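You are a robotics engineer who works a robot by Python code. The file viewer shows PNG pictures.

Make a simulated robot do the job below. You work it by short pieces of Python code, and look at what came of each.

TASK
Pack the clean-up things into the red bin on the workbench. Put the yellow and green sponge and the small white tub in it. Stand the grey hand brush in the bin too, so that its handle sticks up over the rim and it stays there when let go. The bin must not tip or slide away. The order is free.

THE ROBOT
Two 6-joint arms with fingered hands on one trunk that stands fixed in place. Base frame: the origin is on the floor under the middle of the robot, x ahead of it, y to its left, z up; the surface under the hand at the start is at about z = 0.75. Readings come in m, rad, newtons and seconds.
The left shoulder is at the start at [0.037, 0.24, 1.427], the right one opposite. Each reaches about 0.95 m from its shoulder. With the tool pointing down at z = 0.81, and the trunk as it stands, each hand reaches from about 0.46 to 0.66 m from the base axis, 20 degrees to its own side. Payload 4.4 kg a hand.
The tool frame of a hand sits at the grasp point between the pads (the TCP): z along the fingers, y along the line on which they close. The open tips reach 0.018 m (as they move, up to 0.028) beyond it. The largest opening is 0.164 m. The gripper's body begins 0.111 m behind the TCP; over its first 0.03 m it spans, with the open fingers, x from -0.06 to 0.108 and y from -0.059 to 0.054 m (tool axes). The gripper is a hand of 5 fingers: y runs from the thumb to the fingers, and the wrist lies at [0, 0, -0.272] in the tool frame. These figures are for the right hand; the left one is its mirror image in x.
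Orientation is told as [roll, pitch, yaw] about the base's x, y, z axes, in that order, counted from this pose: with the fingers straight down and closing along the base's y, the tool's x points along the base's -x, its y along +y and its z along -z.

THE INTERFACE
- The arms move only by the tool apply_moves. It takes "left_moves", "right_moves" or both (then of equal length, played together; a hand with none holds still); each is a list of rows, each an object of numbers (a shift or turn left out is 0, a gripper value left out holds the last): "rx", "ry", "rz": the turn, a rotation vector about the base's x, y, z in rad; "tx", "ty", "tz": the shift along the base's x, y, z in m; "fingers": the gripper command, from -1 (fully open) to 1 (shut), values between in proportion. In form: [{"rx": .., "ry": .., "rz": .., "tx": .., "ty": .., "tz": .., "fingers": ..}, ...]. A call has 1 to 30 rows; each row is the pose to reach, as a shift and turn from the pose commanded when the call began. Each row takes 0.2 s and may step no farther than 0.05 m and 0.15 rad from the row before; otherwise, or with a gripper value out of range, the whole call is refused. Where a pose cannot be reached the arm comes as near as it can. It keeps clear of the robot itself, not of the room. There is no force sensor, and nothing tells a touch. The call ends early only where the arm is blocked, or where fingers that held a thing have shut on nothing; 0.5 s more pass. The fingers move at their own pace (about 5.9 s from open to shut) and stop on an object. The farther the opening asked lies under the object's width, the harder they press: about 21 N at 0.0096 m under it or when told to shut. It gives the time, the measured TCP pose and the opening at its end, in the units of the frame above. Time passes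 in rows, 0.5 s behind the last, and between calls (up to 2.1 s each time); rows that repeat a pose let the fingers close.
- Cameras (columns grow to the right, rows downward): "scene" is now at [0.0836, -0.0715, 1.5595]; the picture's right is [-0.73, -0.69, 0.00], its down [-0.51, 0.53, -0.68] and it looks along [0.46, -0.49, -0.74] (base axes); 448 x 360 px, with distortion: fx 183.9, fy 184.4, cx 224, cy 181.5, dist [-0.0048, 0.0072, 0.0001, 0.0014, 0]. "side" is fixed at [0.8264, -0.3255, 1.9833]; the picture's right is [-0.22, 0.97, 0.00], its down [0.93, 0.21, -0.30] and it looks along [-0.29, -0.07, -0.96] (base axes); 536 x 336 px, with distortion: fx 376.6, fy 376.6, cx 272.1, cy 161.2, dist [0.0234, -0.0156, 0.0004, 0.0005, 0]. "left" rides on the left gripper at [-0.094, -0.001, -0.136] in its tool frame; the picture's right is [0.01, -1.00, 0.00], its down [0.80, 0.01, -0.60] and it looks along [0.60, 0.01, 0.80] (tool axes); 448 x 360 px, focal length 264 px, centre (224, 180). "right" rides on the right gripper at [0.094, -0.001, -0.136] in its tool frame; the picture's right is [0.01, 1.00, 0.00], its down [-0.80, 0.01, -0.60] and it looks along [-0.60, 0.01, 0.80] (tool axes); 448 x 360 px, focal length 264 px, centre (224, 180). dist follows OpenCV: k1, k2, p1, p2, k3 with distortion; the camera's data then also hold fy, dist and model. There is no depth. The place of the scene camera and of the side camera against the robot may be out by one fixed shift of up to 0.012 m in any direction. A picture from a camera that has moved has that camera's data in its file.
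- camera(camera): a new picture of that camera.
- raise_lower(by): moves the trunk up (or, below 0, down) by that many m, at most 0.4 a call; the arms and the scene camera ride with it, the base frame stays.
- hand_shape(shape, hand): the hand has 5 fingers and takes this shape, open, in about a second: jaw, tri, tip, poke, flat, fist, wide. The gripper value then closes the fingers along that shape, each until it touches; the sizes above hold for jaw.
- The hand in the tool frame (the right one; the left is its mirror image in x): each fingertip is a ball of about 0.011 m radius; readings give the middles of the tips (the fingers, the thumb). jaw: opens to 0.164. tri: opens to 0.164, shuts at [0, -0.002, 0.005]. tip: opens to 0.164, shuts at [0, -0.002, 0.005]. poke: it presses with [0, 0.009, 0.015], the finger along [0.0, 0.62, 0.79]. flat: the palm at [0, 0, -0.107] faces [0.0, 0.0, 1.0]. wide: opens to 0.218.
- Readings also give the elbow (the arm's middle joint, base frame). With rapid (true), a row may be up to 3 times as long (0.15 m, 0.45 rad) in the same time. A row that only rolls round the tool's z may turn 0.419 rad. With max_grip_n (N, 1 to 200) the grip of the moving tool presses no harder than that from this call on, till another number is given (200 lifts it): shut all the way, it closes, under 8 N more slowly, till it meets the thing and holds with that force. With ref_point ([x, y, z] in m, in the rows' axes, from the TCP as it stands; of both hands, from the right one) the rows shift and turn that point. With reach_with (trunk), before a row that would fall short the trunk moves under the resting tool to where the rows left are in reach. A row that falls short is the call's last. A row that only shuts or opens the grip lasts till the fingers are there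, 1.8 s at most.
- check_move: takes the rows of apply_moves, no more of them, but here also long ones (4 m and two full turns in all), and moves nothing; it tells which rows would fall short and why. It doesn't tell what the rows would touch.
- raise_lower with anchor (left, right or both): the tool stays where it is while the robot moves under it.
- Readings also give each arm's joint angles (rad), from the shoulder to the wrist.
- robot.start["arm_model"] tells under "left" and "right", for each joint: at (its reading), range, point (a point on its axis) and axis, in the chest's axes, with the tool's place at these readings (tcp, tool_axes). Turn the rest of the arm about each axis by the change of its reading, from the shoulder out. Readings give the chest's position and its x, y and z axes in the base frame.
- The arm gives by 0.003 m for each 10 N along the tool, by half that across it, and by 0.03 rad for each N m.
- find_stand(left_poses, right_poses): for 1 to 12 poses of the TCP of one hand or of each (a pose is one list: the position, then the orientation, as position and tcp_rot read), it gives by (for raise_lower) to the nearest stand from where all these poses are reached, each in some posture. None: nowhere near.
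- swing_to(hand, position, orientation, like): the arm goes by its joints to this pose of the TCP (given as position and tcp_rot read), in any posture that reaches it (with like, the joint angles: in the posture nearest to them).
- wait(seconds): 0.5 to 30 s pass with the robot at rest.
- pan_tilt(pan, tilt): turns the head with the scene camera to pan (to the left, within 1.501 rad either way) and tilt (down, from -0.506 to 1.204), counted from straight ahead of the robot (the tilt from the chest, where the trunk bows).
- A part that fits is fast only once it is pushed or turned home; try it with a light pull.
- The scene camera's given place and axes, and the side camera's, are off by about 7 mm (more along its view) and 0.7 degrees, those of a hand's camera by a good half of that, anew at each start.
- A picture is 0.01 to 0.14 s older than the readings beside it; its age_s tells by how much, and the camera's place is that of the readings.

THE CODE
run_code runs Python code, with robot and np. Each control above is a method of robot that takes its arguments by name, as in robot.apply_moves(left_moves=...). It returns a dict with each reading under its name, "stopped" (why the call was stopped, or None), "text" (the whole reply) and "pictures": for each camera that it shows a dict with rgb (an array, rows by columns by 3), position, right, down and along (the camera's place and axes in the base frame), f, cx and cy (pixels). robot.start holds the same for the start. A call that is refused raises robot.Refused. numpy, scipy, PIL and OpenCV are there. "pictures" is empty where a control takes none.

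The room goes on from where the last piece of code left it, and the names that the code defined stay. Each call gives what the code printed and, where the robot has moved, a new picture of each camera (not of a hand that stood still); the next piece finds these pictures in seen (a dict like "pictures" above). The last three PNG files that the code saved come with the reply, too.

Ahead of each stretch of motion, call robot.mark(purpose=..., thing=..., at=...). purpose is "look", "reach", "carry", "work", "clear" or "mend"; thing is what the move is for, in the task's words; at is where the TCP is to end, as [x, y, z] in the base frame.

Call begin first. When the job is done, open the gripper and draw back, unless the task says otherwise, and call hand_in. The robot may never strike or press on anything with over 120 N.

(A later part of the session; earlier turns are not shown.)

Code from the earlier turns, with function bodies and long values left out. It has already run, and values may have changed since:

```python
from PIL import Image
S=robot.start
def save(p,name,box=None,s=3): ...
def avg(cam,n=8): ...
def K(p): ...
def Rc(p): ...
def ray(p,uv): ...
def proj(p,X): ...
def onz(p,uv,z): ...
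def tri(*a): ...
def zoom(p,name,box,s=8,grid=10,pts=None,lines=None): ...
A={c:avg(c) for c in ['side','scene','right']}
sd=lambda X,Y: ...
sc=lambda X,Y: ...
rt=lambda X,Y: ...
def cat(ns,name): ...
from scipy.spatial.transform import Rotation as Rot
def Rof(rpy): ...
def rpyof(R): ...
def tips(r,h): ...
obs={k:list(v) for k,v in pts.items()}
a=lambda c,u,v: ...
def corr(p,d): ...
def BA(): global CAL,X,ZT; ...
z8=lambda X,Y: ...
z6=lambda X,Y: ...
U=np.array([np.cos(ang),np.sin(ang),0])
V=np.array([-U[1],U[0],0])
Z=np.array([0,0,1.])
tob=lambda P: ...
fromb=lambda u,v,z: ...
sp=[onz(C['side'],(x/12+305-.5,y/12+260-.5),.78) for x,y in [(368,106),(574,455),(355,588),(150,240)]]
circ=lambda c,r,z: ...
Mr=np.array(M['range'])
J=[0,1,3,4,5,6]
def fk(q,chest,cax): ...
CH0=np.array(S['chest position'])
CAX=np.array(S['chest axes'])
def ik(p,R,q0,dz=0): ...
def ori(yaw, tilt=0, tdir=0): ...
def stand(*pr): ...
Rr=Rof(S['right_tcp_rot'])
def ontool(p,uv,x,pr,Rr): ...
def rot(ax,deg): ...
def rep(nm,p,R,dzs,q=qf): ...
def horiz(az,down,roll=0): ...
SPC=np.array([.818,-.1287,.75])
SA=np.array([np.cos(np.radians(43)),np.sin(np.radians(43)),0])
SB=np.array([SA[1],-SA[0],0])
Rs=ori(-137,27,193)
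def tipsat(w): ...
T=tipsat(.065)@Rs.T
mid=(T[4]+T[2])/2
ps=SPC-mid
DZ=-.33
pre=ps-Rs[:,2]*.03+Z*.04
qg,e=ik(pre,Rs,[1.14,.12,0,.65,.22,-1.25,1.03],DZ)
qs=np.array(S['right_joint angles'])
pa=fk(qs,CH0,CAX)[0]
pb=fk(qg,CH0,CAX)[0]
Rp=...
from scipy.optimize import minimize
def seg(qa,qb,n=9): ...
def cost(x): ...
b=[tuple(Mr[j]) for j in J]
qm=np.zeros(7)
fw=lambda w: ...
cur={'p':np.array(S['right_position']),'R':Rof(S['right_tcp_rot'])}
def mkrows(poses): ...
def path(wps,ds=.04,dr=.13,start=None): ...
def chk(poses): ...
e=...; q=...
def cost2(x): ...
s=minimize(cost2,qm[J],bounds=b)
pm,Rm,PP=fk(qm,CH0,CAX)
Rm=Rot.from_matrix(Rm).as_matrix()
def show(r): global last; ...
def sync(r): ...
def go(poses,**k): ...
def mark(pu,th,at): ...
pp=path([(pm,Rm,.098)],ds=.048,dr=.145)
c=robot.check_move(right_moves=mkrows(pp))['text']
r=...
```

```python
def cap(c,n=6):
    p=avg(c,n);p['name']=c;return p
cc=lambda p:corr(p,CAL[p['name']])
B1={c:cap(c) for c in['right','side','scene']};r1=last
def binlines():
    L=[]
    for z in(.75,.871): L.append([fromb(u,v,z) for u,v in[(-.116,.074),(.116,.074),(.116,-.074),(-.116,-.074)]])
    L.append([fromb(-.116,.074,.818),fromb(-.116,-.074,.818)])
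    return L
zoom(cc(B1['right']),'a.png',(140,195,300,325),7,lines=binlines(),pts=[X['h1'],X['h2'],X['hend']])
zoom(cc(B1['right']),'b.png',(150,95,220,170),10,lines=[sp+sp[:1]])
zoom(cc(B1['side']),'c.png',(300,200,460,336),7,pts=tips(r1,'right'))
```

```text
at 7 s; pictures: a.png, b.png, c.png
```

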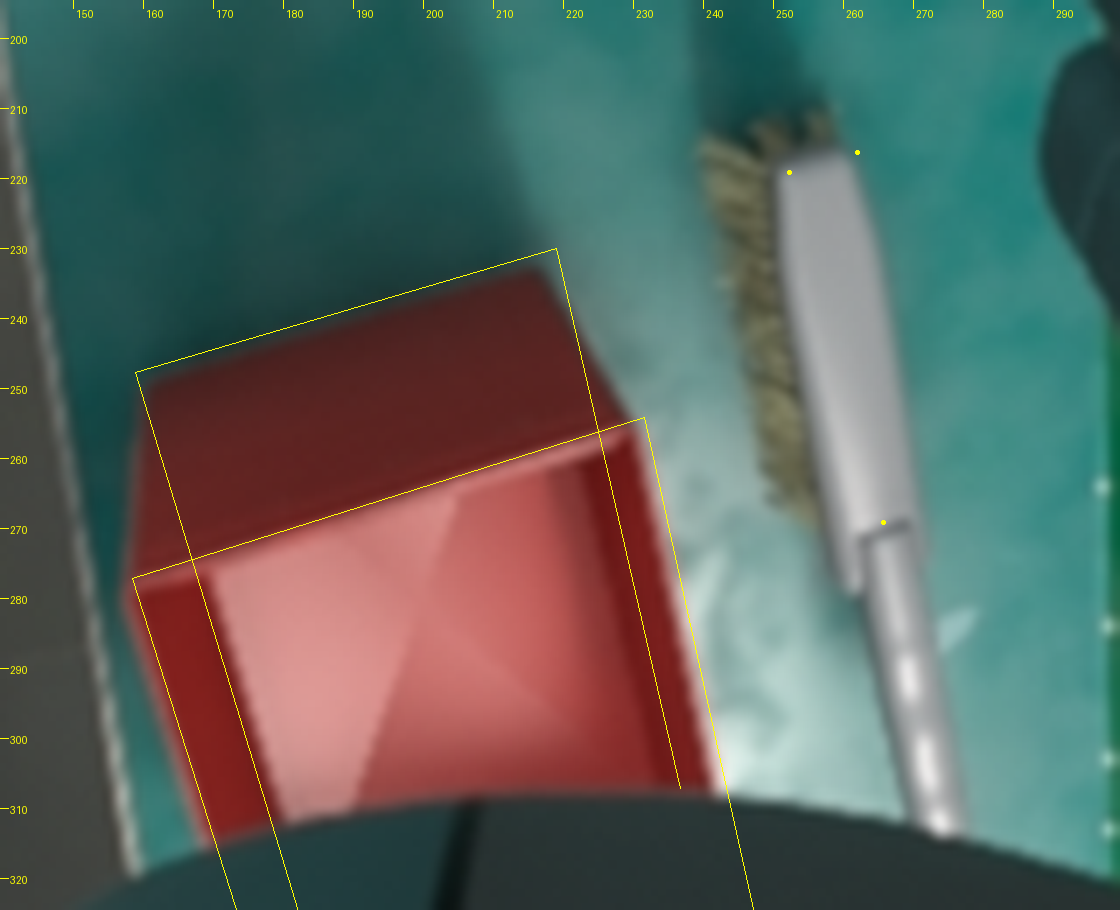

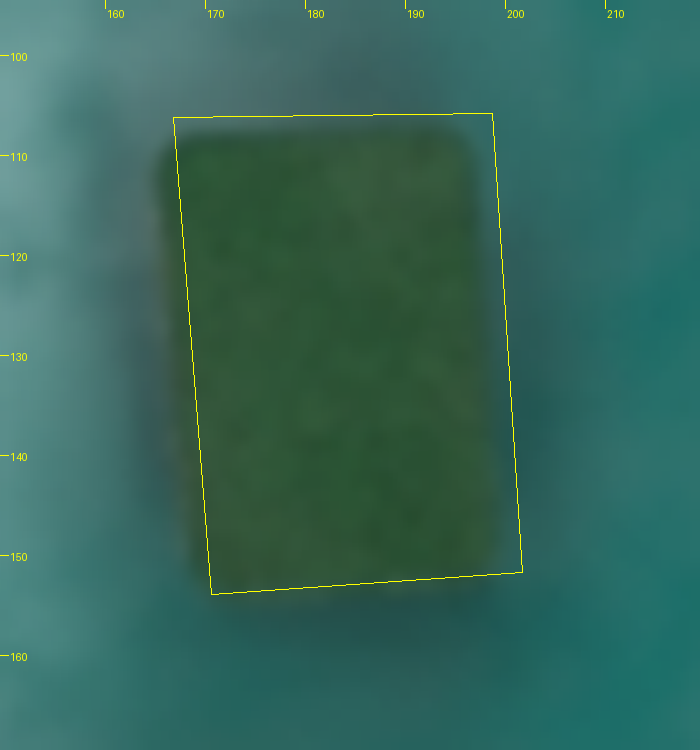

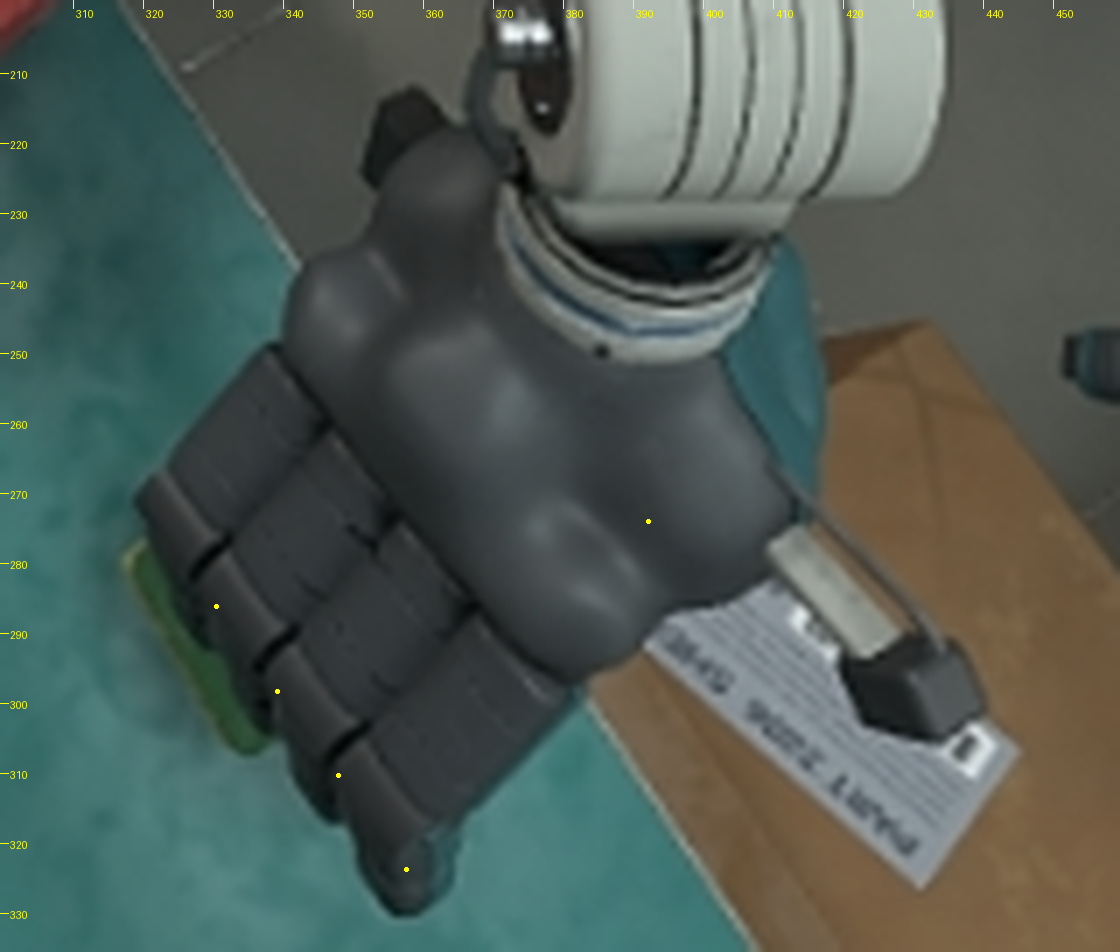

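```python
b1=lambda x,y:(B1['right'],(x/7+140-.5,y/7+195-.5))
obs['C'].append(b1(636,424));obs['D'].append(b1(123,590));obs['D0'].append(b1(135,390));obs['h1'].append(b1(779,172));obs['h2'].append(b1(850,153));obs['hend'].append(b1(884,533))
obs['sp'].append((B1['right'],(182.8,130.8)))
BA();C={c:cc(A[c]) for c in A}
Rr1=Rof(r1['right_tcp_rot']);pr1=np.array(r1['right_position'])
for n,(x,y) in dict(mcp=(295,385),pip=(180,505),pipo=(160,535)).items():
    print(n,ontool(cc(B1['side']),(x/7+300-.5,y/7+200-.5),-.043,pr1,Rr1))
mark('reach','yellow and green sponge',ps)
r=show(robot.raise_lower(by=DZ));sync(r);print(r['left_position'],r['chest axes'])
```

```text
cost 13.239817926846822 zt 0.7499818627554572 {'side': array([ 0.0018,  0.005 ,  0.0036,  0.0016, -0.0028,  0.0053]), 'scene': array([-0.0031, -0.0053, -0.0092,  0.0008,  0.0098, -0.0031]), 'right': array([ 0.0002, -0.0008,  0.0006, -0.    ,  0.0004, -0.0034]), 'left': array([ 0., -0., -0., -0.,  0.,  0.])}
A [ 0.4261 -0.439   0.8714] [array([-0. ,  0.2]), array([-0.2, -0.1]), array([-0.1, -0.1])]
B [ 0.5415 -0.5292  0.8716] [array([-0.1,  0.5]), array([ 0.3, -0.3]), array([ 0.3, -0.4])]
C [ 0.6835 -0.3448  0.8711] [array([-0.1, -0.6]), array([-0.2, -0.3]), array([0.1, 0.1]), array([ 0.1, -0.1])]
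D [ 0.565  -0.2559  0.8712] [array([-0.2, -0.2]), array([-0.2, -0.3]), array([-0.,  0.])]
A0 [ 0.431  -0.4408  0.75  ] [array([-0.2, -0.3]), array([ 0.1, -0.2])]
htip [ 0.5974 -0.5945  0.8181] [array([-0.7, -0. ]), array([ 0. , -0.2]), array([ 0.4, -0.1])]
hole [ 0.6031 -0.5843  0.8195] [array([0.2, 0. ]), array([-0.1,  0. ])]
h1 [ 0.7597 -0.3649  0.8047] [array([0.3, 0.1]), array([-0.3,  0.7]), array([-0.2,  0. ]), array([0.1, 0.2])]
h2 [ 0.7787 -0.3794  0.8059] [array([-0.3,  0.3]), array([-0.2, -0.1]), array([ 0.2, -0.2]), array([-0. ,  0.2])]
hend [ 0.6852 -0.4776  0.8117] [array([ 0.8, -0.2]), array([ 0.4, -0.1]), array([-1. ,  0.6]), array([-0.4, -0.2])]
Cin0 [ 0.6699 -0.3447  0.757 ] [array([0.4, 0.9]), array([-0. ,  0.3])]
s1 [ 0.3409 -0.6047  0.75  ] [array([ 0.2, -0.1]), array([-0.3, -0. ]), array([-0.1,  0. ])]
s2 [ 0.3135 -0.8221  0.75  ] [array([-0.3,  0. ]), array([-0., -0.])]
s3 [ 0.4298 -0.4458  0.7499] [array([0.3, 0. ]), array([0.1, 0.1])]
tub [ 0.3876 -0.8394  0.7965] [array([-0.1, -0.1]), array([0.4, 0.3]), array([0.1, 0.1])]
sp [ 0.8159 -0.1273  0.7801] [array([ 0.2, -0.2]), array([0.1, 0.1]), array([ 0.2, -0.1])]
D0 [ 0.5643 -0.2598  0.7501] [array([-0.3,  0.4]), array([ 0.1, -0. ])]
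B0 [ 0.5401 -0.5251  0.7499] [array([-0.1,  0.1])]
mcp [-0.043   0.0503 -0.1098]
pip [-0.043   0.0826 -0.0763]
pipo [-0.043   0.0877 -0.0647]
t 12.0 stop None p [0.8053, -0.1301, 0.8522] rpy [0.247, 0.404, -2.341] w 0.0985 q [1.187, 0.188, 0.0, 1.065, 0.264, -1.634, 1.094] chest [0.0329, 0.0003, 1.0883]
[0.6523, 0.2435, 0.6245] [[0.9952, 0.0, -0.0974], [0.0, 1.0, -0.0005], [0.0974, 0.0005, 0.9952]]
at 12 s; pictures: scene, right, left, side
```

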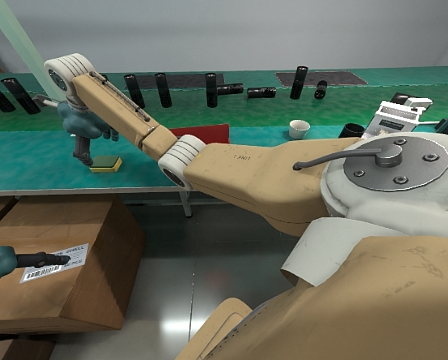

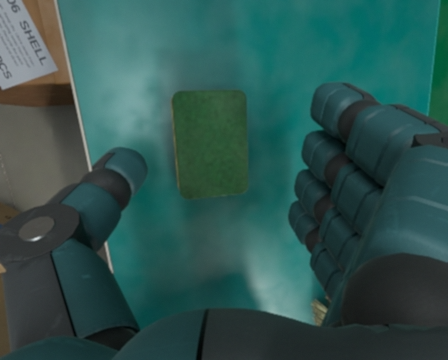

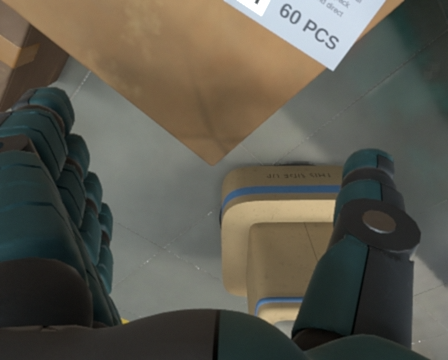

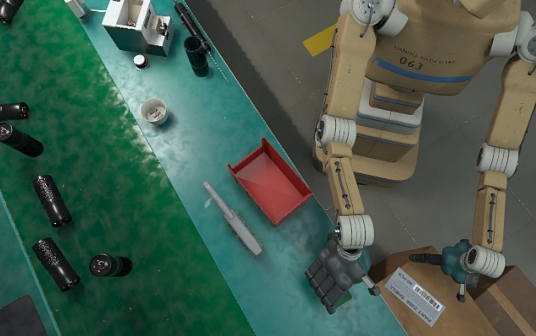

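```python
B2={c:cap(c) for c in['right','side','scene']};r2=last
def setchest(r):
    global CH0,CAX;CH0=np.array(r['chest position']);CAX=np.array(r['chest axes'])
setchest(r2);print(fk(r2['right_joint angles'],CH0,CAX)[0])
SPC=X['sp'].copy()
def box(c,a,b,la,lb,z): return [np.r_[(c+i*a*la/2+j*b*lb/2)[:2],z] for i,j in[(1,1),(1,-1),(-1,-1),(-1,1),(1,1)]]
L=[box(SPC,SA,SB,.095,.065,.78),box(SPC,SA,SB,.095,.065,.75)]
zoom(cc(B2['right']),'a.png',(150,75,270,215),7,lines=L[:1])
zoom(cc(B2['scene']),'t1.png',(60,105,135,180),10,lines=L,pts=tips(r2,'right'))
zoom(cc(B2['scene']),'t2.png',(282,113,316,147),20,lines=[circ(X['tub'],.045,.797),circ(X['tub'],.037,.75)])
cat(['t1.png','t2.png'],'b.png');zoom(cc(B2['scene']),'t1.png',(82,148,130,180),16);zoom(cc(B2['scene']),'t2.png',(282,113,316,147),20);cat(['t1.png','t2.png'],'c.png')
for n in 'abc': Image.open(n+'.png').save(n+'.png')
for t in [18,20,22,24]:
    R=ori(-137,t,191);print(t,ik(ps,R,r2['right_joint angles']));chk(path([(ps,R,None)]))
```

```text
[ 0.7988 -0.1258  0.8595]
18 (array([ 1.3923,  0.1697,  0.    ,  0.4613,  0.265 , -1.4017,  1.0184]), np.float64(6.792507457231659e-13))
2 every row is in reach
right fingertips at the last pose, as now bent (base frame): [[0.887, -0.141, 0.803], [0.867, -0.161, 0.795], [0.847, -0.18, 0.788], [0.827, -0.199, 0.78], [0.774, -0.079, 0.775]]
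20 (array([ 1.3212,  0.1665,  0.    ,  0.6007,  0.2524, -1.434 ,  1.0345]), np.float64(6.125490434386962e-12))
2 every row is in reach
right fingertips at the last pose, as now bent (base frame): [[0.886, -0.141, 0.805], [0.866, -0.161, 0.797], [0.847, -0.18, 0.788], [0.828, -0.199, 0.78], [0.775, -0.079, 0.774]]
22 (array([ 1.267 ,  0.1633,  0.    ,  0.7032,  0.2423, -1.4467,  1.0448]), np.float64(3.886228965723134e-09))
2 every row is in reach
right fingertips at the last pose, as now bent (base frame): [[0.885, -0.141, 0.807], [0.866, -0.161, 0.798], [0.847, -0.18, 0.789], [0.828, -0.199, 0.78], [0.775, -0.079, 0.772]]
24 (array([ 1.2208,  0.1599,  0.    ,  0.7872,  0.2332, -1.4496,  1.0522]), np.float64(2.5034015012046962e-11))
2 every row is in reach
right fingertips at the last pose, as now bent (base frame): [[0.885, -0.141, 0.81], [0.866, -0.161, 0.8], [0.847, -0.18, 0.79], [0.828, -0.199, 0.78], [0.776, -0.079, 0.771]]
at 12 s; pictures: scene, side, a.png, b.png, c.png
```

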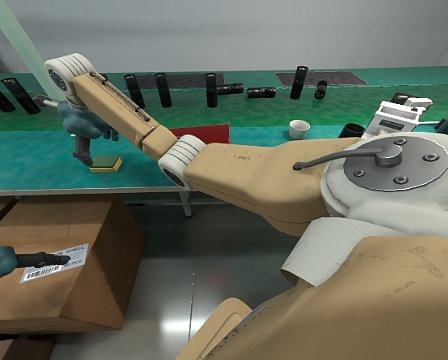

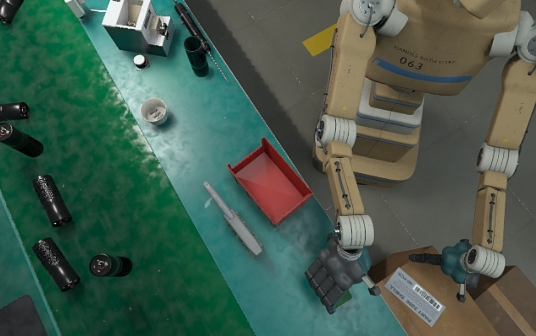

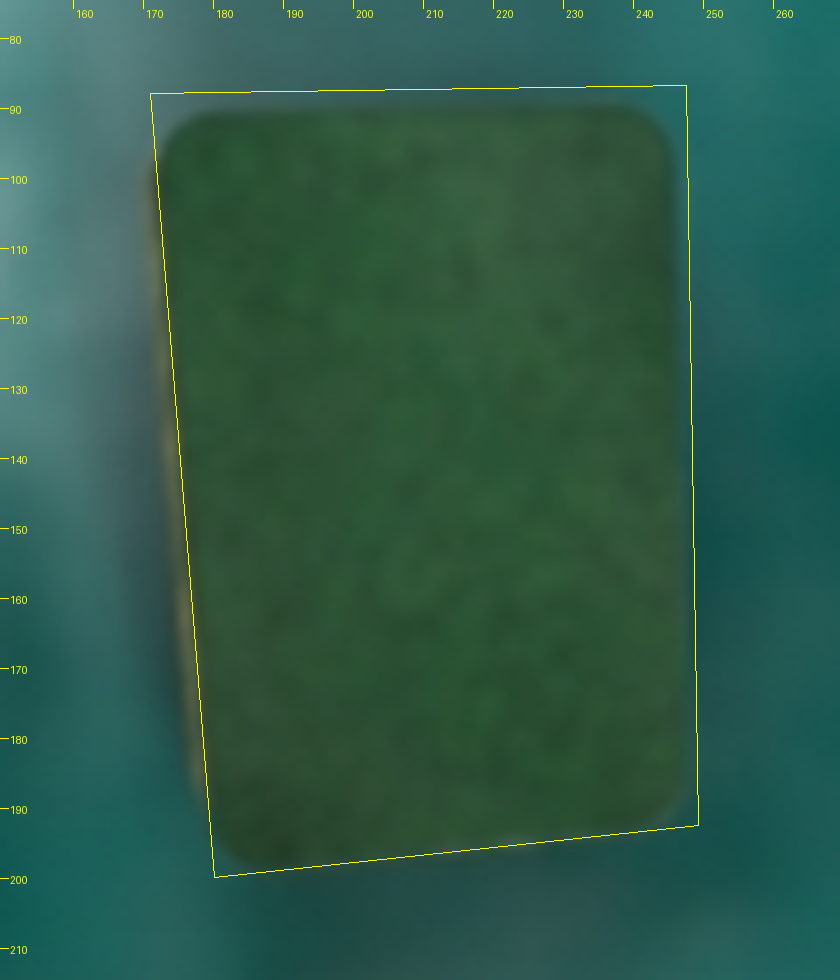

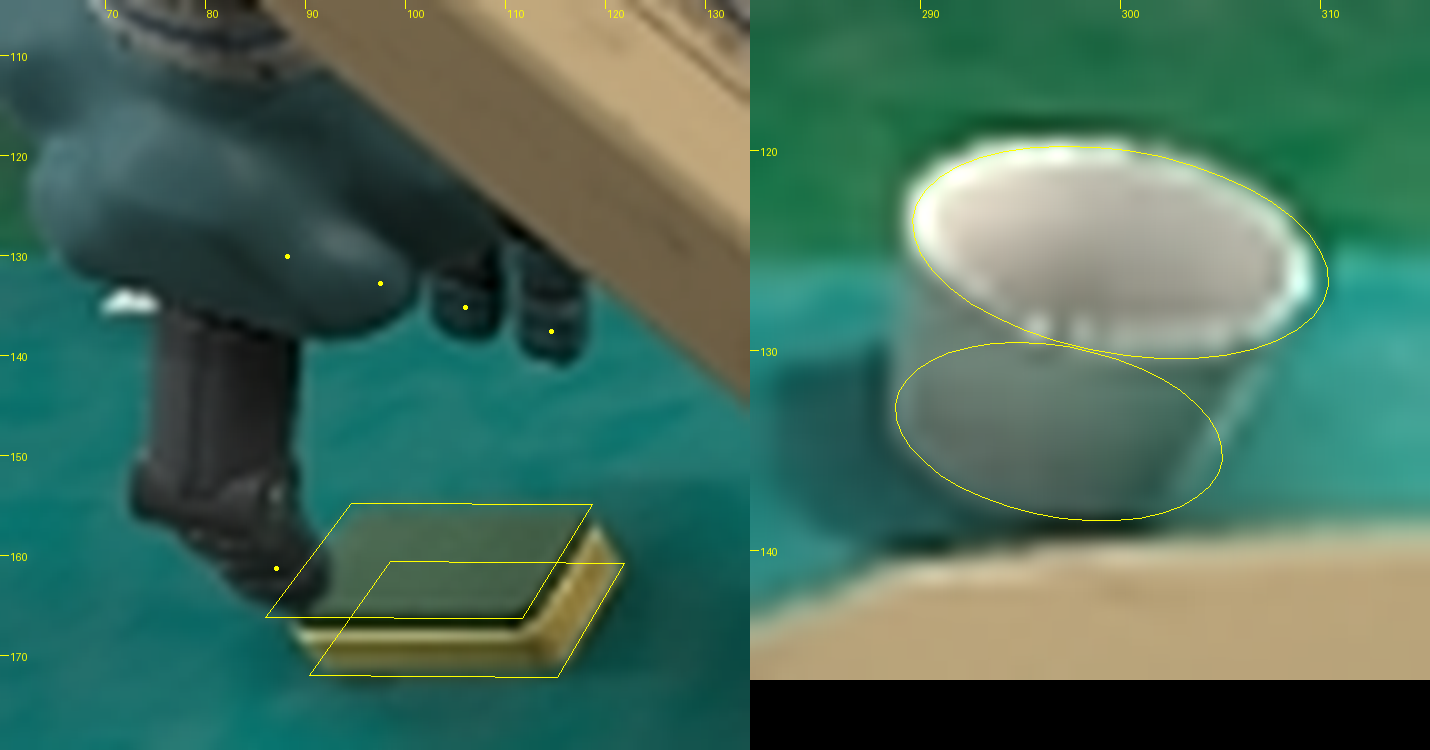

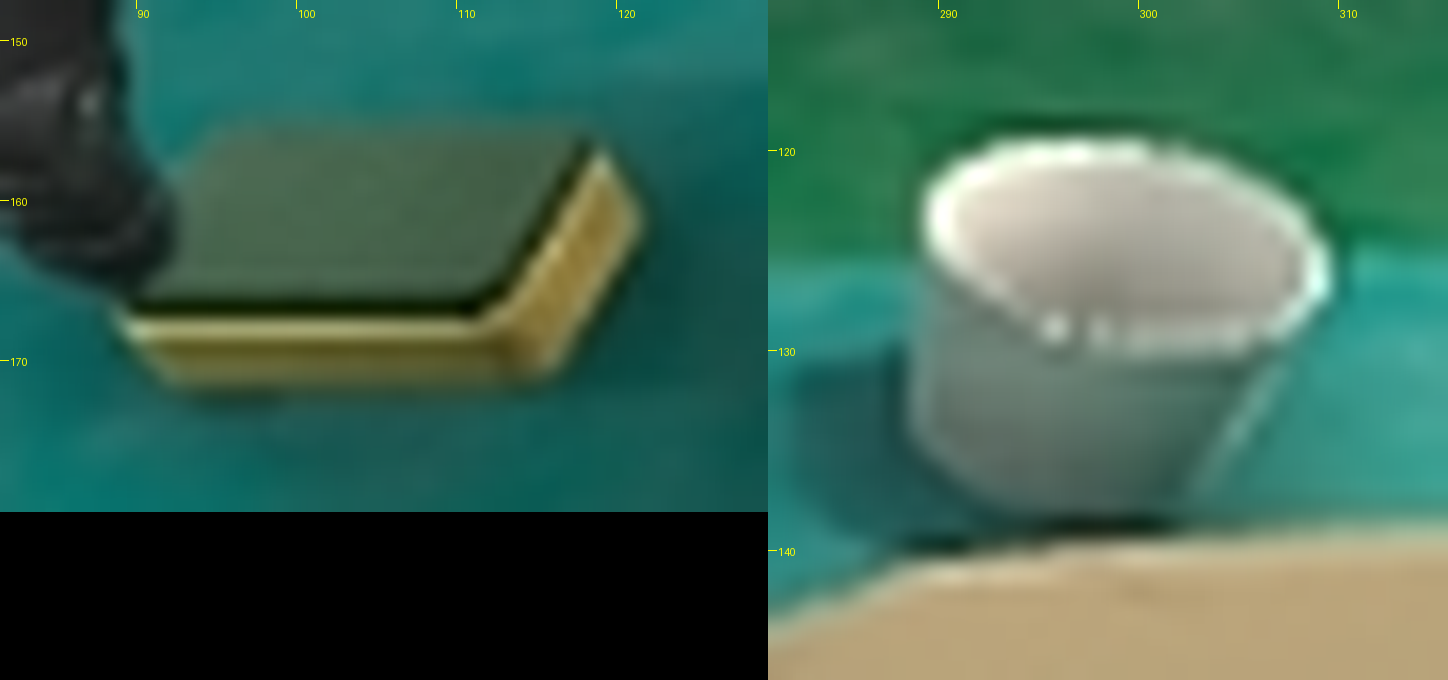

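```python
def tipsat(w):
    y=w/2+.011
    return np.array([[x,y,.007] for x in(.043,.014,-.014,-.043)]+[[0,-y-.004,.003]])
Rs=ori(-137,21,194)
T=tipsat(.065)@Rs.T
ps=SPC-SA*.001-(T[4]+T[2])/2;ps[2]=.75+.0145-T[:,2].min()
print(np.c_[(T+ps-SPC)@SA,(T+ps-SPC)@SB,T[:,2]+ps[2]-.75],ps,ik(ps,Rs,r2['right_joint angles']))
mark('reach','yellow and green sponge',ps)
pp=path([(ps+Z*.02-SA*.002,Rs,.086,.025),(ps,Rs,.080,.01)])+[(ps,Rs,.054)]
r=go(pp,max_grip_n=12);print(r['right_fingertips'])
```

```text
[[ 0.0458  0.0437  0.0415]
 [ 0.0183  0.0445  0.0324]
 [-0.0083  0.0453  0.0236]
 [-0.0358  0.0462  0.0145]
 [ 0.0063 -0.0453  0.0159]] [ 0.8195 -0.1252  0.777 ] (array([ 1.3028,  0.1676,  0.    ,  0.6019,  0.2707, -1.4007,  1.0282]), np.float64(5.031496491920055e-12))
t 14.7 stop None p [0.821, -0.1252, 0.7766] rpy [0.187, 0.315, -2.362] w 0.0516 q [1.272, 0.159, 0.0, 0.691, 0.253, -1.45, 1.045] chest [0.0329, 0.0006, 1.0882]
   err [ 0.0015 -0.     -0.0004] 0.005
[[0.0437, 0.0383, 0.0059], [0.0141, 0.0374, 0.0063], [-0.0144, 0.0379, 0.007], [-0.0426, 0.0375, 0.006], [-0.0001, -0.0372, 0.0019]]
at 15 s; pictures: scene, right, side
```

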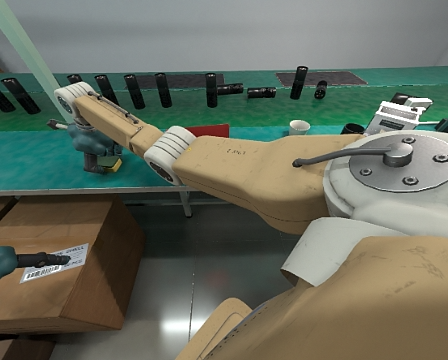

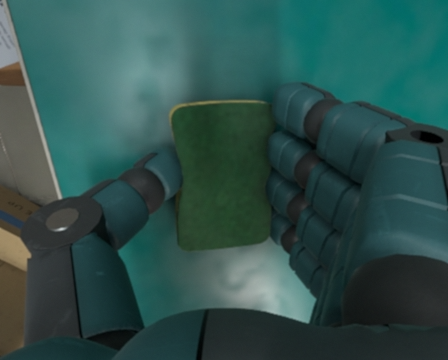

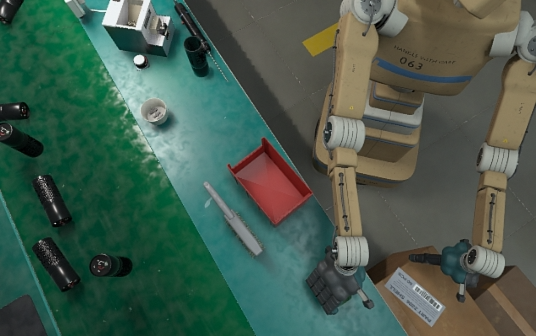

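```python
BC=np.mean([X[n] for n in 'ABCD'],0);BC[2]=0;print(BC)
G1=cap('right');rg=last
mark('carry','yellow and green sponge',fromb(-.05,0,.79))
r=show(robot.raise_lower(by=.19));sync(r);setchest(r);print(r['right_fingertips'],r['chest axes'])
B3={c:cap(c) for c in['right','side','scene']};r3=r
zoom(cc(B3['scene']),'a.png',(40,100,150,200),9,pts=tips(r,'right'))
zoom(cc(B3['side']),'b.png',(290,220,400,336),8,pts=tips(r,'right'))
```

```text
[ 0.554  -0.3922  0.    ]
t 16.7 stop None p [0.8225, -0.1224, 0.887] rpy [0.18, 0.309, -2.362] w 0.052 q [1.356, 0.15, 0.0, 0.391, 0.278, -1.302, 1.005] chest [0.0193, 0.0016, 1.2003]
[[0.0437, 0.0383, 0.0059], [0.0141, 0.0374, 0.0063], [-0.0144, 0.0379, 0.007], [-0.0426, 0.0375, 0.006], [0.0001, -0.0399, 0.0038]] [[0.9991, 0.0, -0.0424], [0.0, 1.0, -0.0007], [0.0424, 0.0007, 0.9991]]
at 17 s; pictures: scene, right, left, side, a.png, b.png
```

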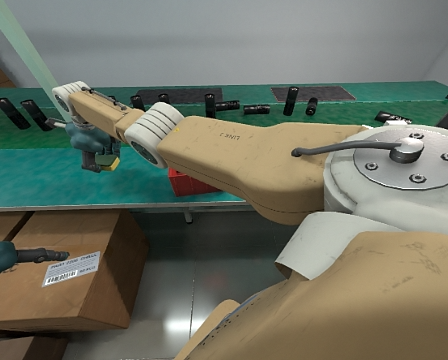

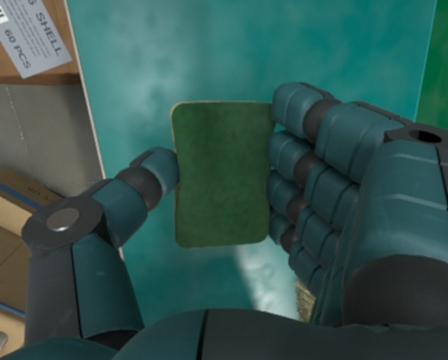

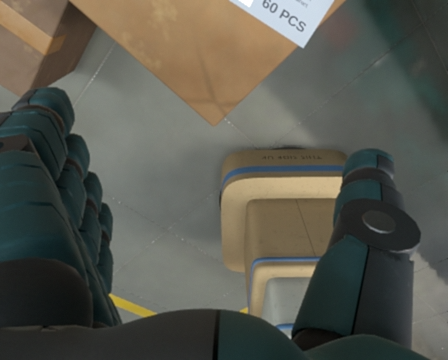

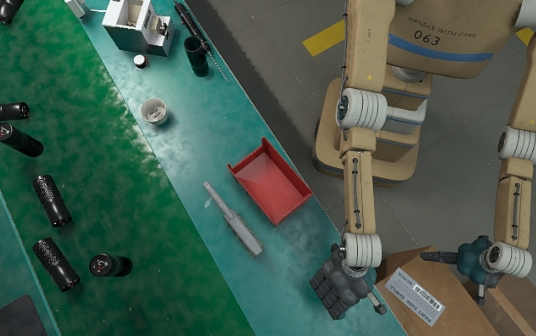

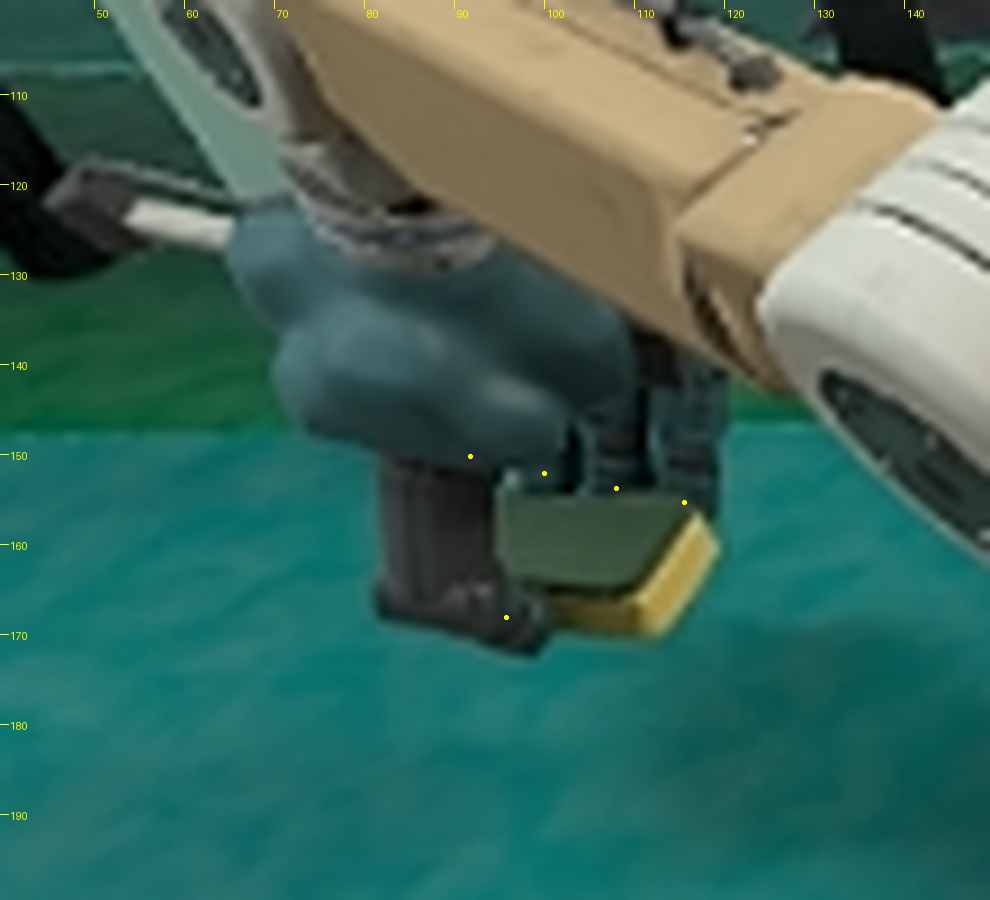

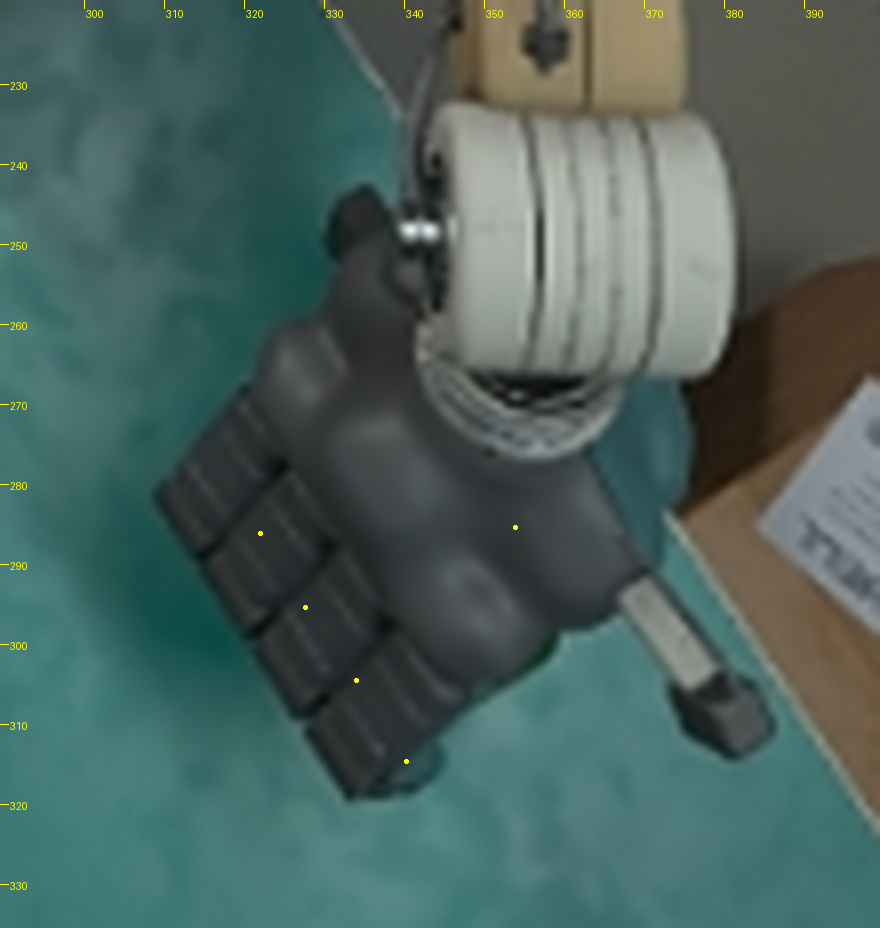

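```python
zoom(B3['right'],'a.png',(0,60,448,360),3,grid=20);zoom(B2['right'],'b.png',(0,60,448,360),3,grid=20)
pr3,Rr3=np.array(r3['right_position']),Rof(r3['right_tcp_rot'])
pr2,Rr2=np.array(r2['right_position']),Rof(r2['right_tcp_rot'])
print('thumb joint',ontool(cc(B3['right']),(62,217),.014,pr3,Rr3),ontool(cc(B2['right']),(36,229),.014,pr2,Rr2))
s8=lambda x,y:(x/8+290-.5,y/8+220-.5);s9=lambda x,y:(x/9+40-.5,y/9+100-.5)
tt=lambda Y:Rr3.T@(Y-pr3)
# rays in tool frame: y as a function of z along the outer silhouette
for n,p,uv in [('pip side',B3['side'],s8(248,635)),('little side',B3['side'],s8(153,492)),('index side',B3['side'],s8(350,800)),('thumb scene',B3['scene'],s9(378,612))]:
    o,d=ray(cc(p),uv);o=tt(o);d=Rr3.T@d
    print(n,[(o+d*(z-o[2])/d[2]).round(3) for z in(-.07,-.055,-.04)])
```

```text
thumb joint [ 0.014  -0.0665 -0.0571] [ 0.014  -0.0782 -0.0616]
pip side [array([-0.   ,  0.081, -0.07 ]), array([-0.003,  0.077, -0.055]), array([-0.007,  0.073, -0.04 ])]
little side [array([-0.053,  0.082, -0.07 ]), array([-0.057,  0.078, -0.055]), array([-0.061,  0.074, -0.04 ])]
index side [array([ 0.056,  0.082, -0.07 ]), array([ 0.054,  0.078, -0.055]), array([ 0.051,  0.074, -0.04 ])]
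thumb scene [array([ 0.006, -0.091, -0.07 ]), array([ 0.014, -0.082, -0.055]), array([ 0.021, -0.074, -0.04 ])]
at 17 s; pictures: a.png, b.png
```

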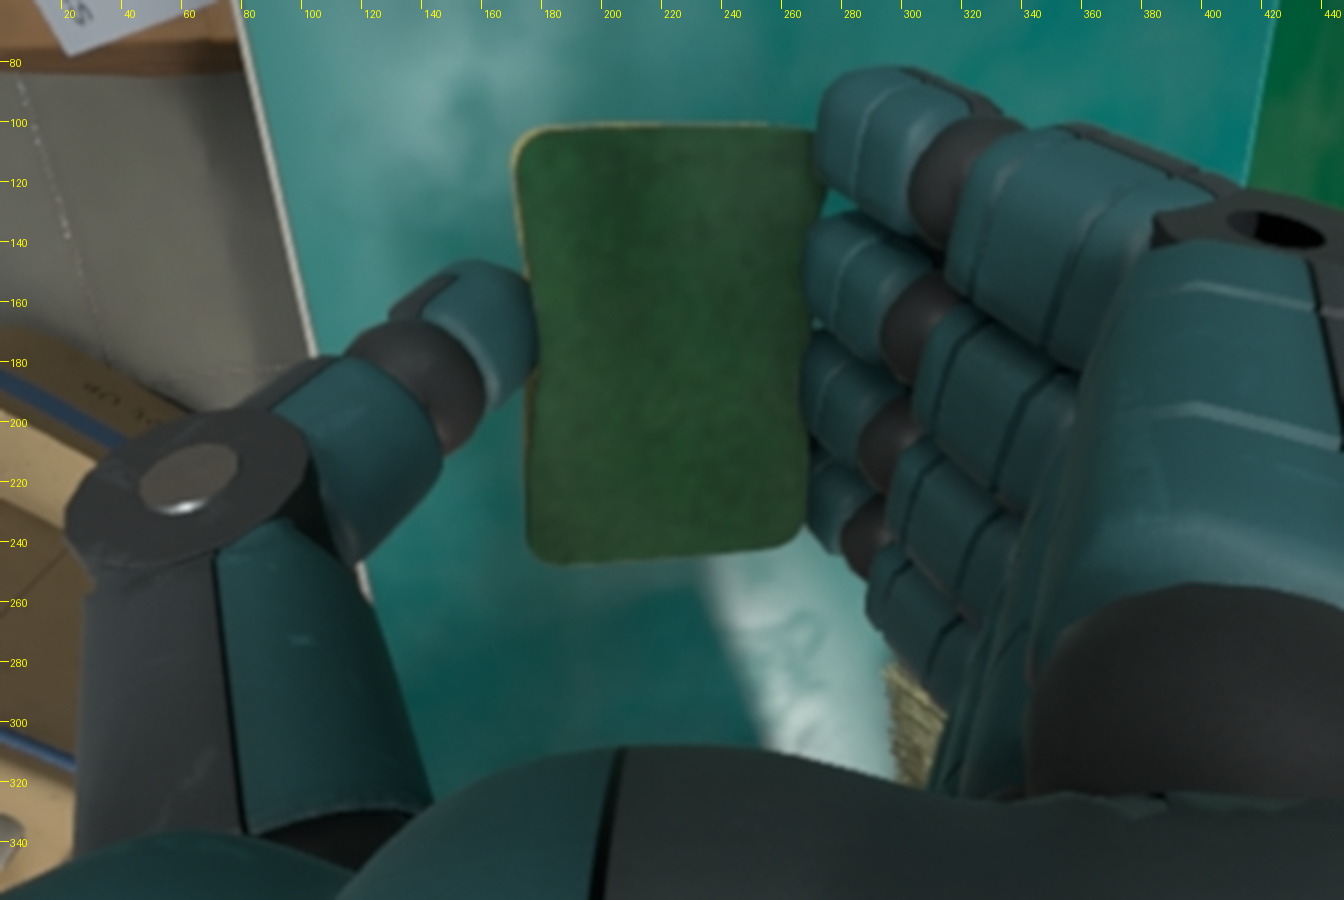

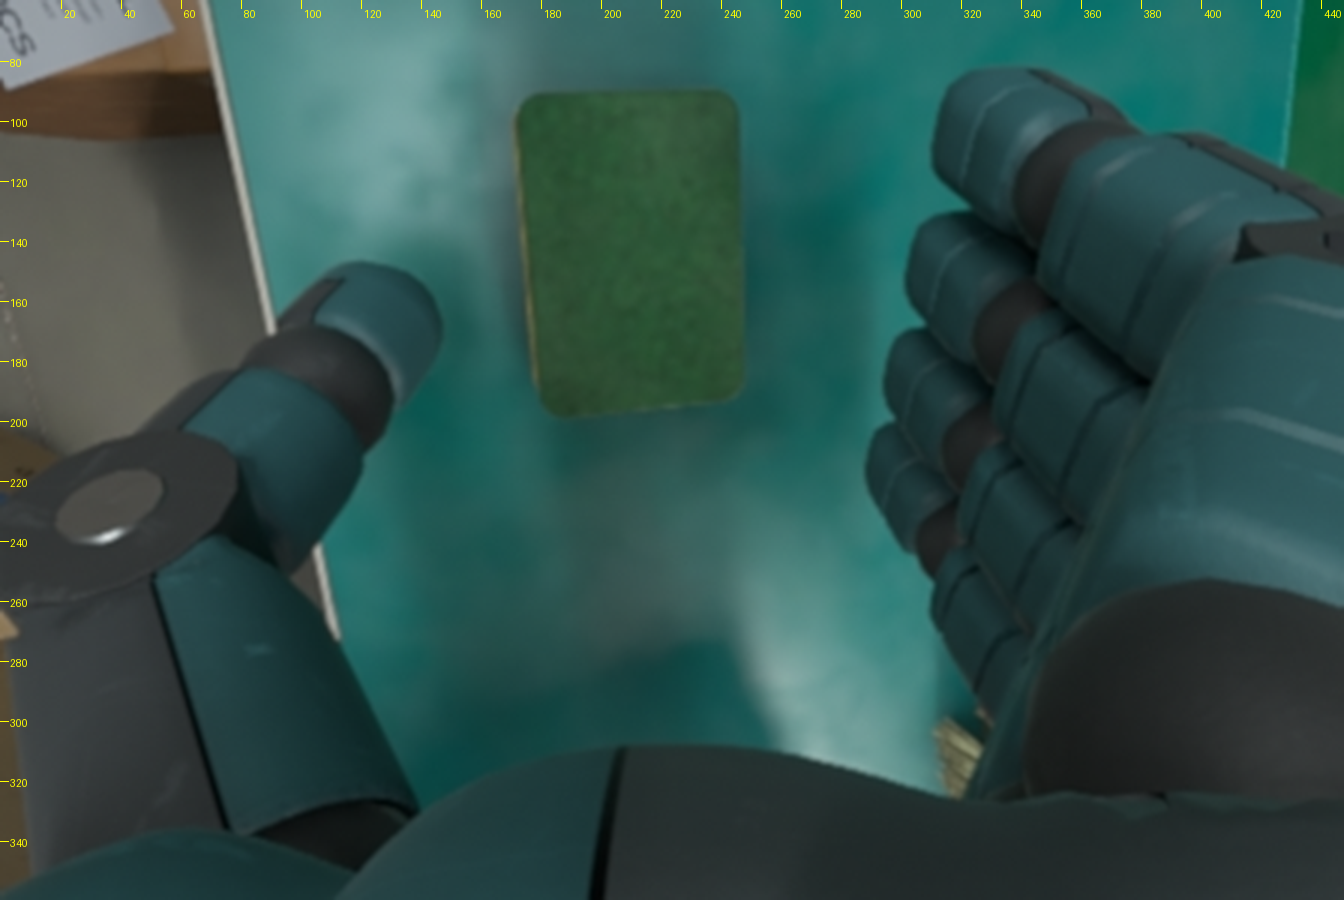

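```python
def handpts(w):
    T=tipsat(w);out=[]
    pj=np.interp(w,[0,.052,.0985,.164],[.058,.067,.077,.078])
    for t in T:
        s=np.sign(t[1]);j=np.array([t[0],s*pj,-.058]);m=np.array([t[0],s*.04,-.11]);rj=.015 if s<0 else .014
        for a in np.linspace(0,1,8): out.append(np.r_[t+(j-t)*a,.0115+(rj-.0115)*a]);out.append(np.r_[j+(m-j)*a,rj])
    for x in np.linspace(-.049,.049,6):
        for y in np.linspace(-.044,.044,6):
            for z in(-.122,-.14,-.158): out.append([x,y,z,.015])
    for x in(.07,.085,.1): out.append([x,0,-.142,.016])
    for z in(-.2,-.235,-.272): out.append([0,0,z,.055])
    return np.array(out)
WALLS={'near':([-.116,.070,.75],[.116,.077,.871]),'far':([-.116,-.077,.75],[.116,-.070,.871]),'back':([.112,-.074,.75],[.116,.074,.871]),
'lip':([.101,-.074,.864],[.116,.074,.871]),'low':([-.116,-.074,.75],[-.112,.074,.819]),'p1':([-.116,.061,.75],[-.112,.074,.871]),'p2':([-.116,-.074,.75],[-.112,-.061,.871]),'floor':([-.116,-.074,.7],[.116,.074,.754])}
def tobm(Pw): return np.c_[(Pw-BC)@U,(Pw-BC)@V,Pw[:,2]]
def clear(p,R,H,walls=None):
    B=tobm(p+H[:,:3]@R.T);o={}
    for n,(lo,hi) in (walls or WALLS).items():
        d=np.maximum(np.array(lo)-B,B-np.array(hi));sd_=np.linalg.norm(np.maximum(d,0),axis=1)+np.minimum(d.max(1),0)-H[:,3]
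        o[n]=round(float(sd_.min())*1000)
    return {k:v for k,v in o.items() if v<25}
pg,Rg=np.array(rg['right_position']),Rof(rg['right_tcp_rot'])
SPT=np.array([np.r_[Rg.T@(np.r_[SPC[:2],.765]+a*SA+b*SB+c*Z-pg),0] for a in np.linspace(-.046,.046,8) for b in np.linspace(-.031,.031,8) for c in(-.015,0,.015)])
print(SPT.min(0),SPT.max(0))
pA,RA=fromb(-.01,0,.935),ori(-37.5,17,200)
carry=path([(fromb(.20,-.015,.935),ori(-100,22,194),None),(pA,RA,None)],ds=.035,dr=.13)
q=r3['right_joint angles']
for p,R,w in carry: q,e=ik(p,R,q);print(tob(p).round(3),q.round(2),round(e,3),clear(p,R,handpts(.052)),clear(p,R,SPT))
chk(carry)
down=path([(fromb(-.012,0,.89),ori(-37.5,0,52.5),None),(fromb(-.03,0,.845),ori(-37.5,12,52.5),None),(fromb(-.055,0,.805),ori(-37.5,25,52.5),None)],ds=.02,dr=.08,start=(pA,RA))
for p,R,w in down: q,e=ik(p,R,q,.14);print(tob(p).round(3),q.round(2),round(e,3),clear(p,R,handpts(.052)),clear(p,R,SPT))
print(tobm(p+tipsat(.052)@R.T))
```

```text
[-0.0576 -0.0383 -0.0248  0.    ] [0.0408 0.0307 0.0426 0.    ]
[ 0.348 -0.043  0.895] [ 1.22  0.18  0.    0.68  0.28 -1.45  0.91] 0.0 {} {}
[ 0.318 -0.037  0.903] [ 1.1   0.2   0.    0.92  0.29 -1.58  0.81] 0.0 {} {}
[ 0.289 -0.032  0.911] [ 1.02  0.23  0.    1.1   0.31 -1.68  0.71] 0.0 {} {}
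[ 0.259 -0.026  0.919] [ 0.95  0.27  0.    1.25  0.35 -1.75  0.61] 0.0 {} {}
[ 0.23  -0.021  0.927] [ 0.89  0.32  0.    1.37  0.4  -1.82  0.52] 0.0 {} {}
[ 0.2   -0.015  0.935] [ 0.84  0.37  0.    1.48  0.46 -1.87  0.43] 0.0 {} {}
[ 0.177 -0.013  0.935] [ 0.8   0.42  0.    1.54  0.52 -1.89  0.32] 0.0 {} {}
[ 0.153 -0.012  0.935] [ 0.77  0.48  0.    1.58  0.58 -1.9   0.21] 0.0 {} {}
[ 0.13  -0.01   0.935] [ 0.73  0.53  0.    1.63  0.65 -1.91  0.11] 0.0 {} {}
[ 0.107 -0.008  0.935] [ 0.7   0.59  0.    1.66  0.72 -1.92  0.  ] 0.0 {} {'back': 23, 'lip': 21}
[ 0.083 -0.007  0.935] [ 0.66  0.65  0.    1.7   0.79 -1.91 -0.1 ] 0.0 {} {}
[ 0.06  -0.005  0.935] [ 0.62  0.72  0.    1.73  0.86 -1.9  -0.21] 0.0 {} {}
[ 0.037 -0.003  0.935] [ 0.58  0.79  0.    1.75  0.93 -1.89 -0.32] 0.0 {} {}
[ 0.013 -0.002  0.935] [ 0.54  0.86  0.    1.78  1.   -1.86 -0.43] 0.0 {} {}
[-0.01  -0.     0.935] [ 0.5   0.93  0.    1.8   1.07 -1.83 -0.54] 0.0 {} {}
15 every row is in reach
right fingertips at the last pose, as now bent (base frame): [[0.533, -0.346, 0.936], [0.556, -0.364, 0.94], [0.578, -0.381, 0.944], [0.6, -0.399, 0.948], [0.521, -0.433, 0.924]]
[-0.01  -0.     0.924] [ 0.37  0.68  0.    1.63  0.75 -1.71 -0.75] 0.0 {} {}
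[-0.011  0.     0.913] [ 0.42  0.63  0.    1.56  0.69 -1.78 -0.79] 0.0 {} {}
[-0.012  0.     0.901] [ 0.46  0.59  0.    1.48  0.62 -1.83 -0.82] 0.0 {} {'far': 23}
[-0.012 -0.     0.89 ] [ 0.51  0.55  0.    1.39  0.55 -1.87 -0.86] 0.0 {'near': 18, 'far': 18} {'far': 13}
[-0.018 -0.     0.875] [ 0.52  0.51  0.    1.34  0.45 -1.88 -0.89] 0.0 {'near': 15, 'far': 15} {'far': 12}
[-0.024  0.     0.86 ] [ 0.54  0.47  0.    1.29  0.35 -1.88 -0.91] 0.0 {'near': 15, 'far': 15} {'far': 12}
[-0.03  -0.     0.845] [ 0.55  0.43  0.    1.22  0.25 -1.87 -0.94] 0.0 {'near': 14, 'far': 14} {'far': 12}
[-0.038 -0.     0.832] [ 0.57  0.4   0.    1.15  0.16 -1.86 -0.96] 0.0 {'near': 13, 'far': 13} {'far': 12}
[-0.047  0.     0.818] [ 0.59  0.37  0.    1.07  0.06 -1.85 -0.97] 0.0 {'near': 13, 'far': 13, 'low': 17} {'far': 12, 'low': 18, 'floor': 16}
[-0.055  0.     0.805] [ 0.62  0.34  0.    0.97 -0.02 -1.82 -0.97] 0.0 {'near': 13, 'far': 13, 'low': 7, 'floor': 18} {'far': 12, 'low': 9, 'p2': 24, 'floor': 3}
[[-0.0244  0.043   0.783 ]
 [-0.0244  0.014   0.783 ]
 [-0.0244 -0.014   0.783 ]
 [-0.0244 -0.043   0.783 ]
 [-0.0934  0.      0.8196]]
at 17 s; pictures: scene, side
```

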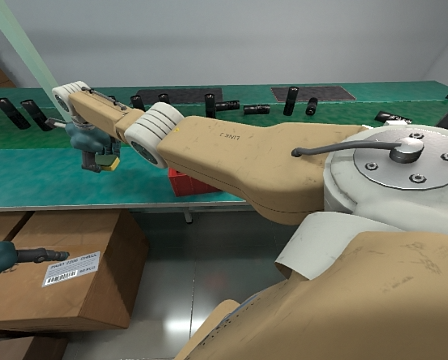

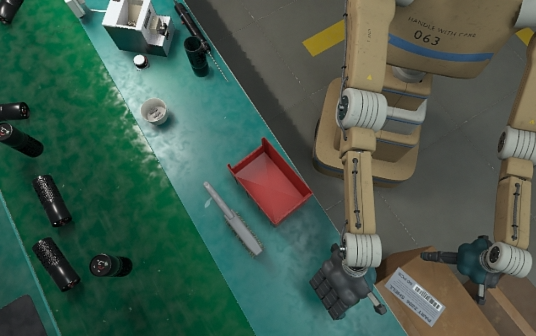

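```python
mark('carry','yellow and green sponge',fromb(-.055,0,.802))
go(carry)
r=show(robot.raise_lower(by=.13,anchor='right'));sync(r);setchest(r);r4=r
B4={c:cap(c) for c in['right','side','scene']}
zoom(cc(B4['right']),'a.png',(0,0,448,360),3,grid=20,lines=binlines())
```

```text
t 21.4 stop None p [0.5424, -0.4032, 0.9385] rpy [0.261, -0.148, -0.674] w 0.0519 q [0.482, 0.974, 0.0, 1.836, 1.115, -1.82, -0.508] chest [0.0176, -0.0016, 1.2016]
   err [-0.0055 -0.003   0.0035] 0.013
t 23.8 stop None p [0.5427, -0.4041, 0.9382] rpy [0.261, -0.148, -0.674] w 0.0519 q [0.311, 0.745, 0.0, 1.724, 0.848, -1.672, -0.695] chest [0.0107, -0.0027, 1.3303]
at 24 s; pictures: scene, right, left, side, a.png
```

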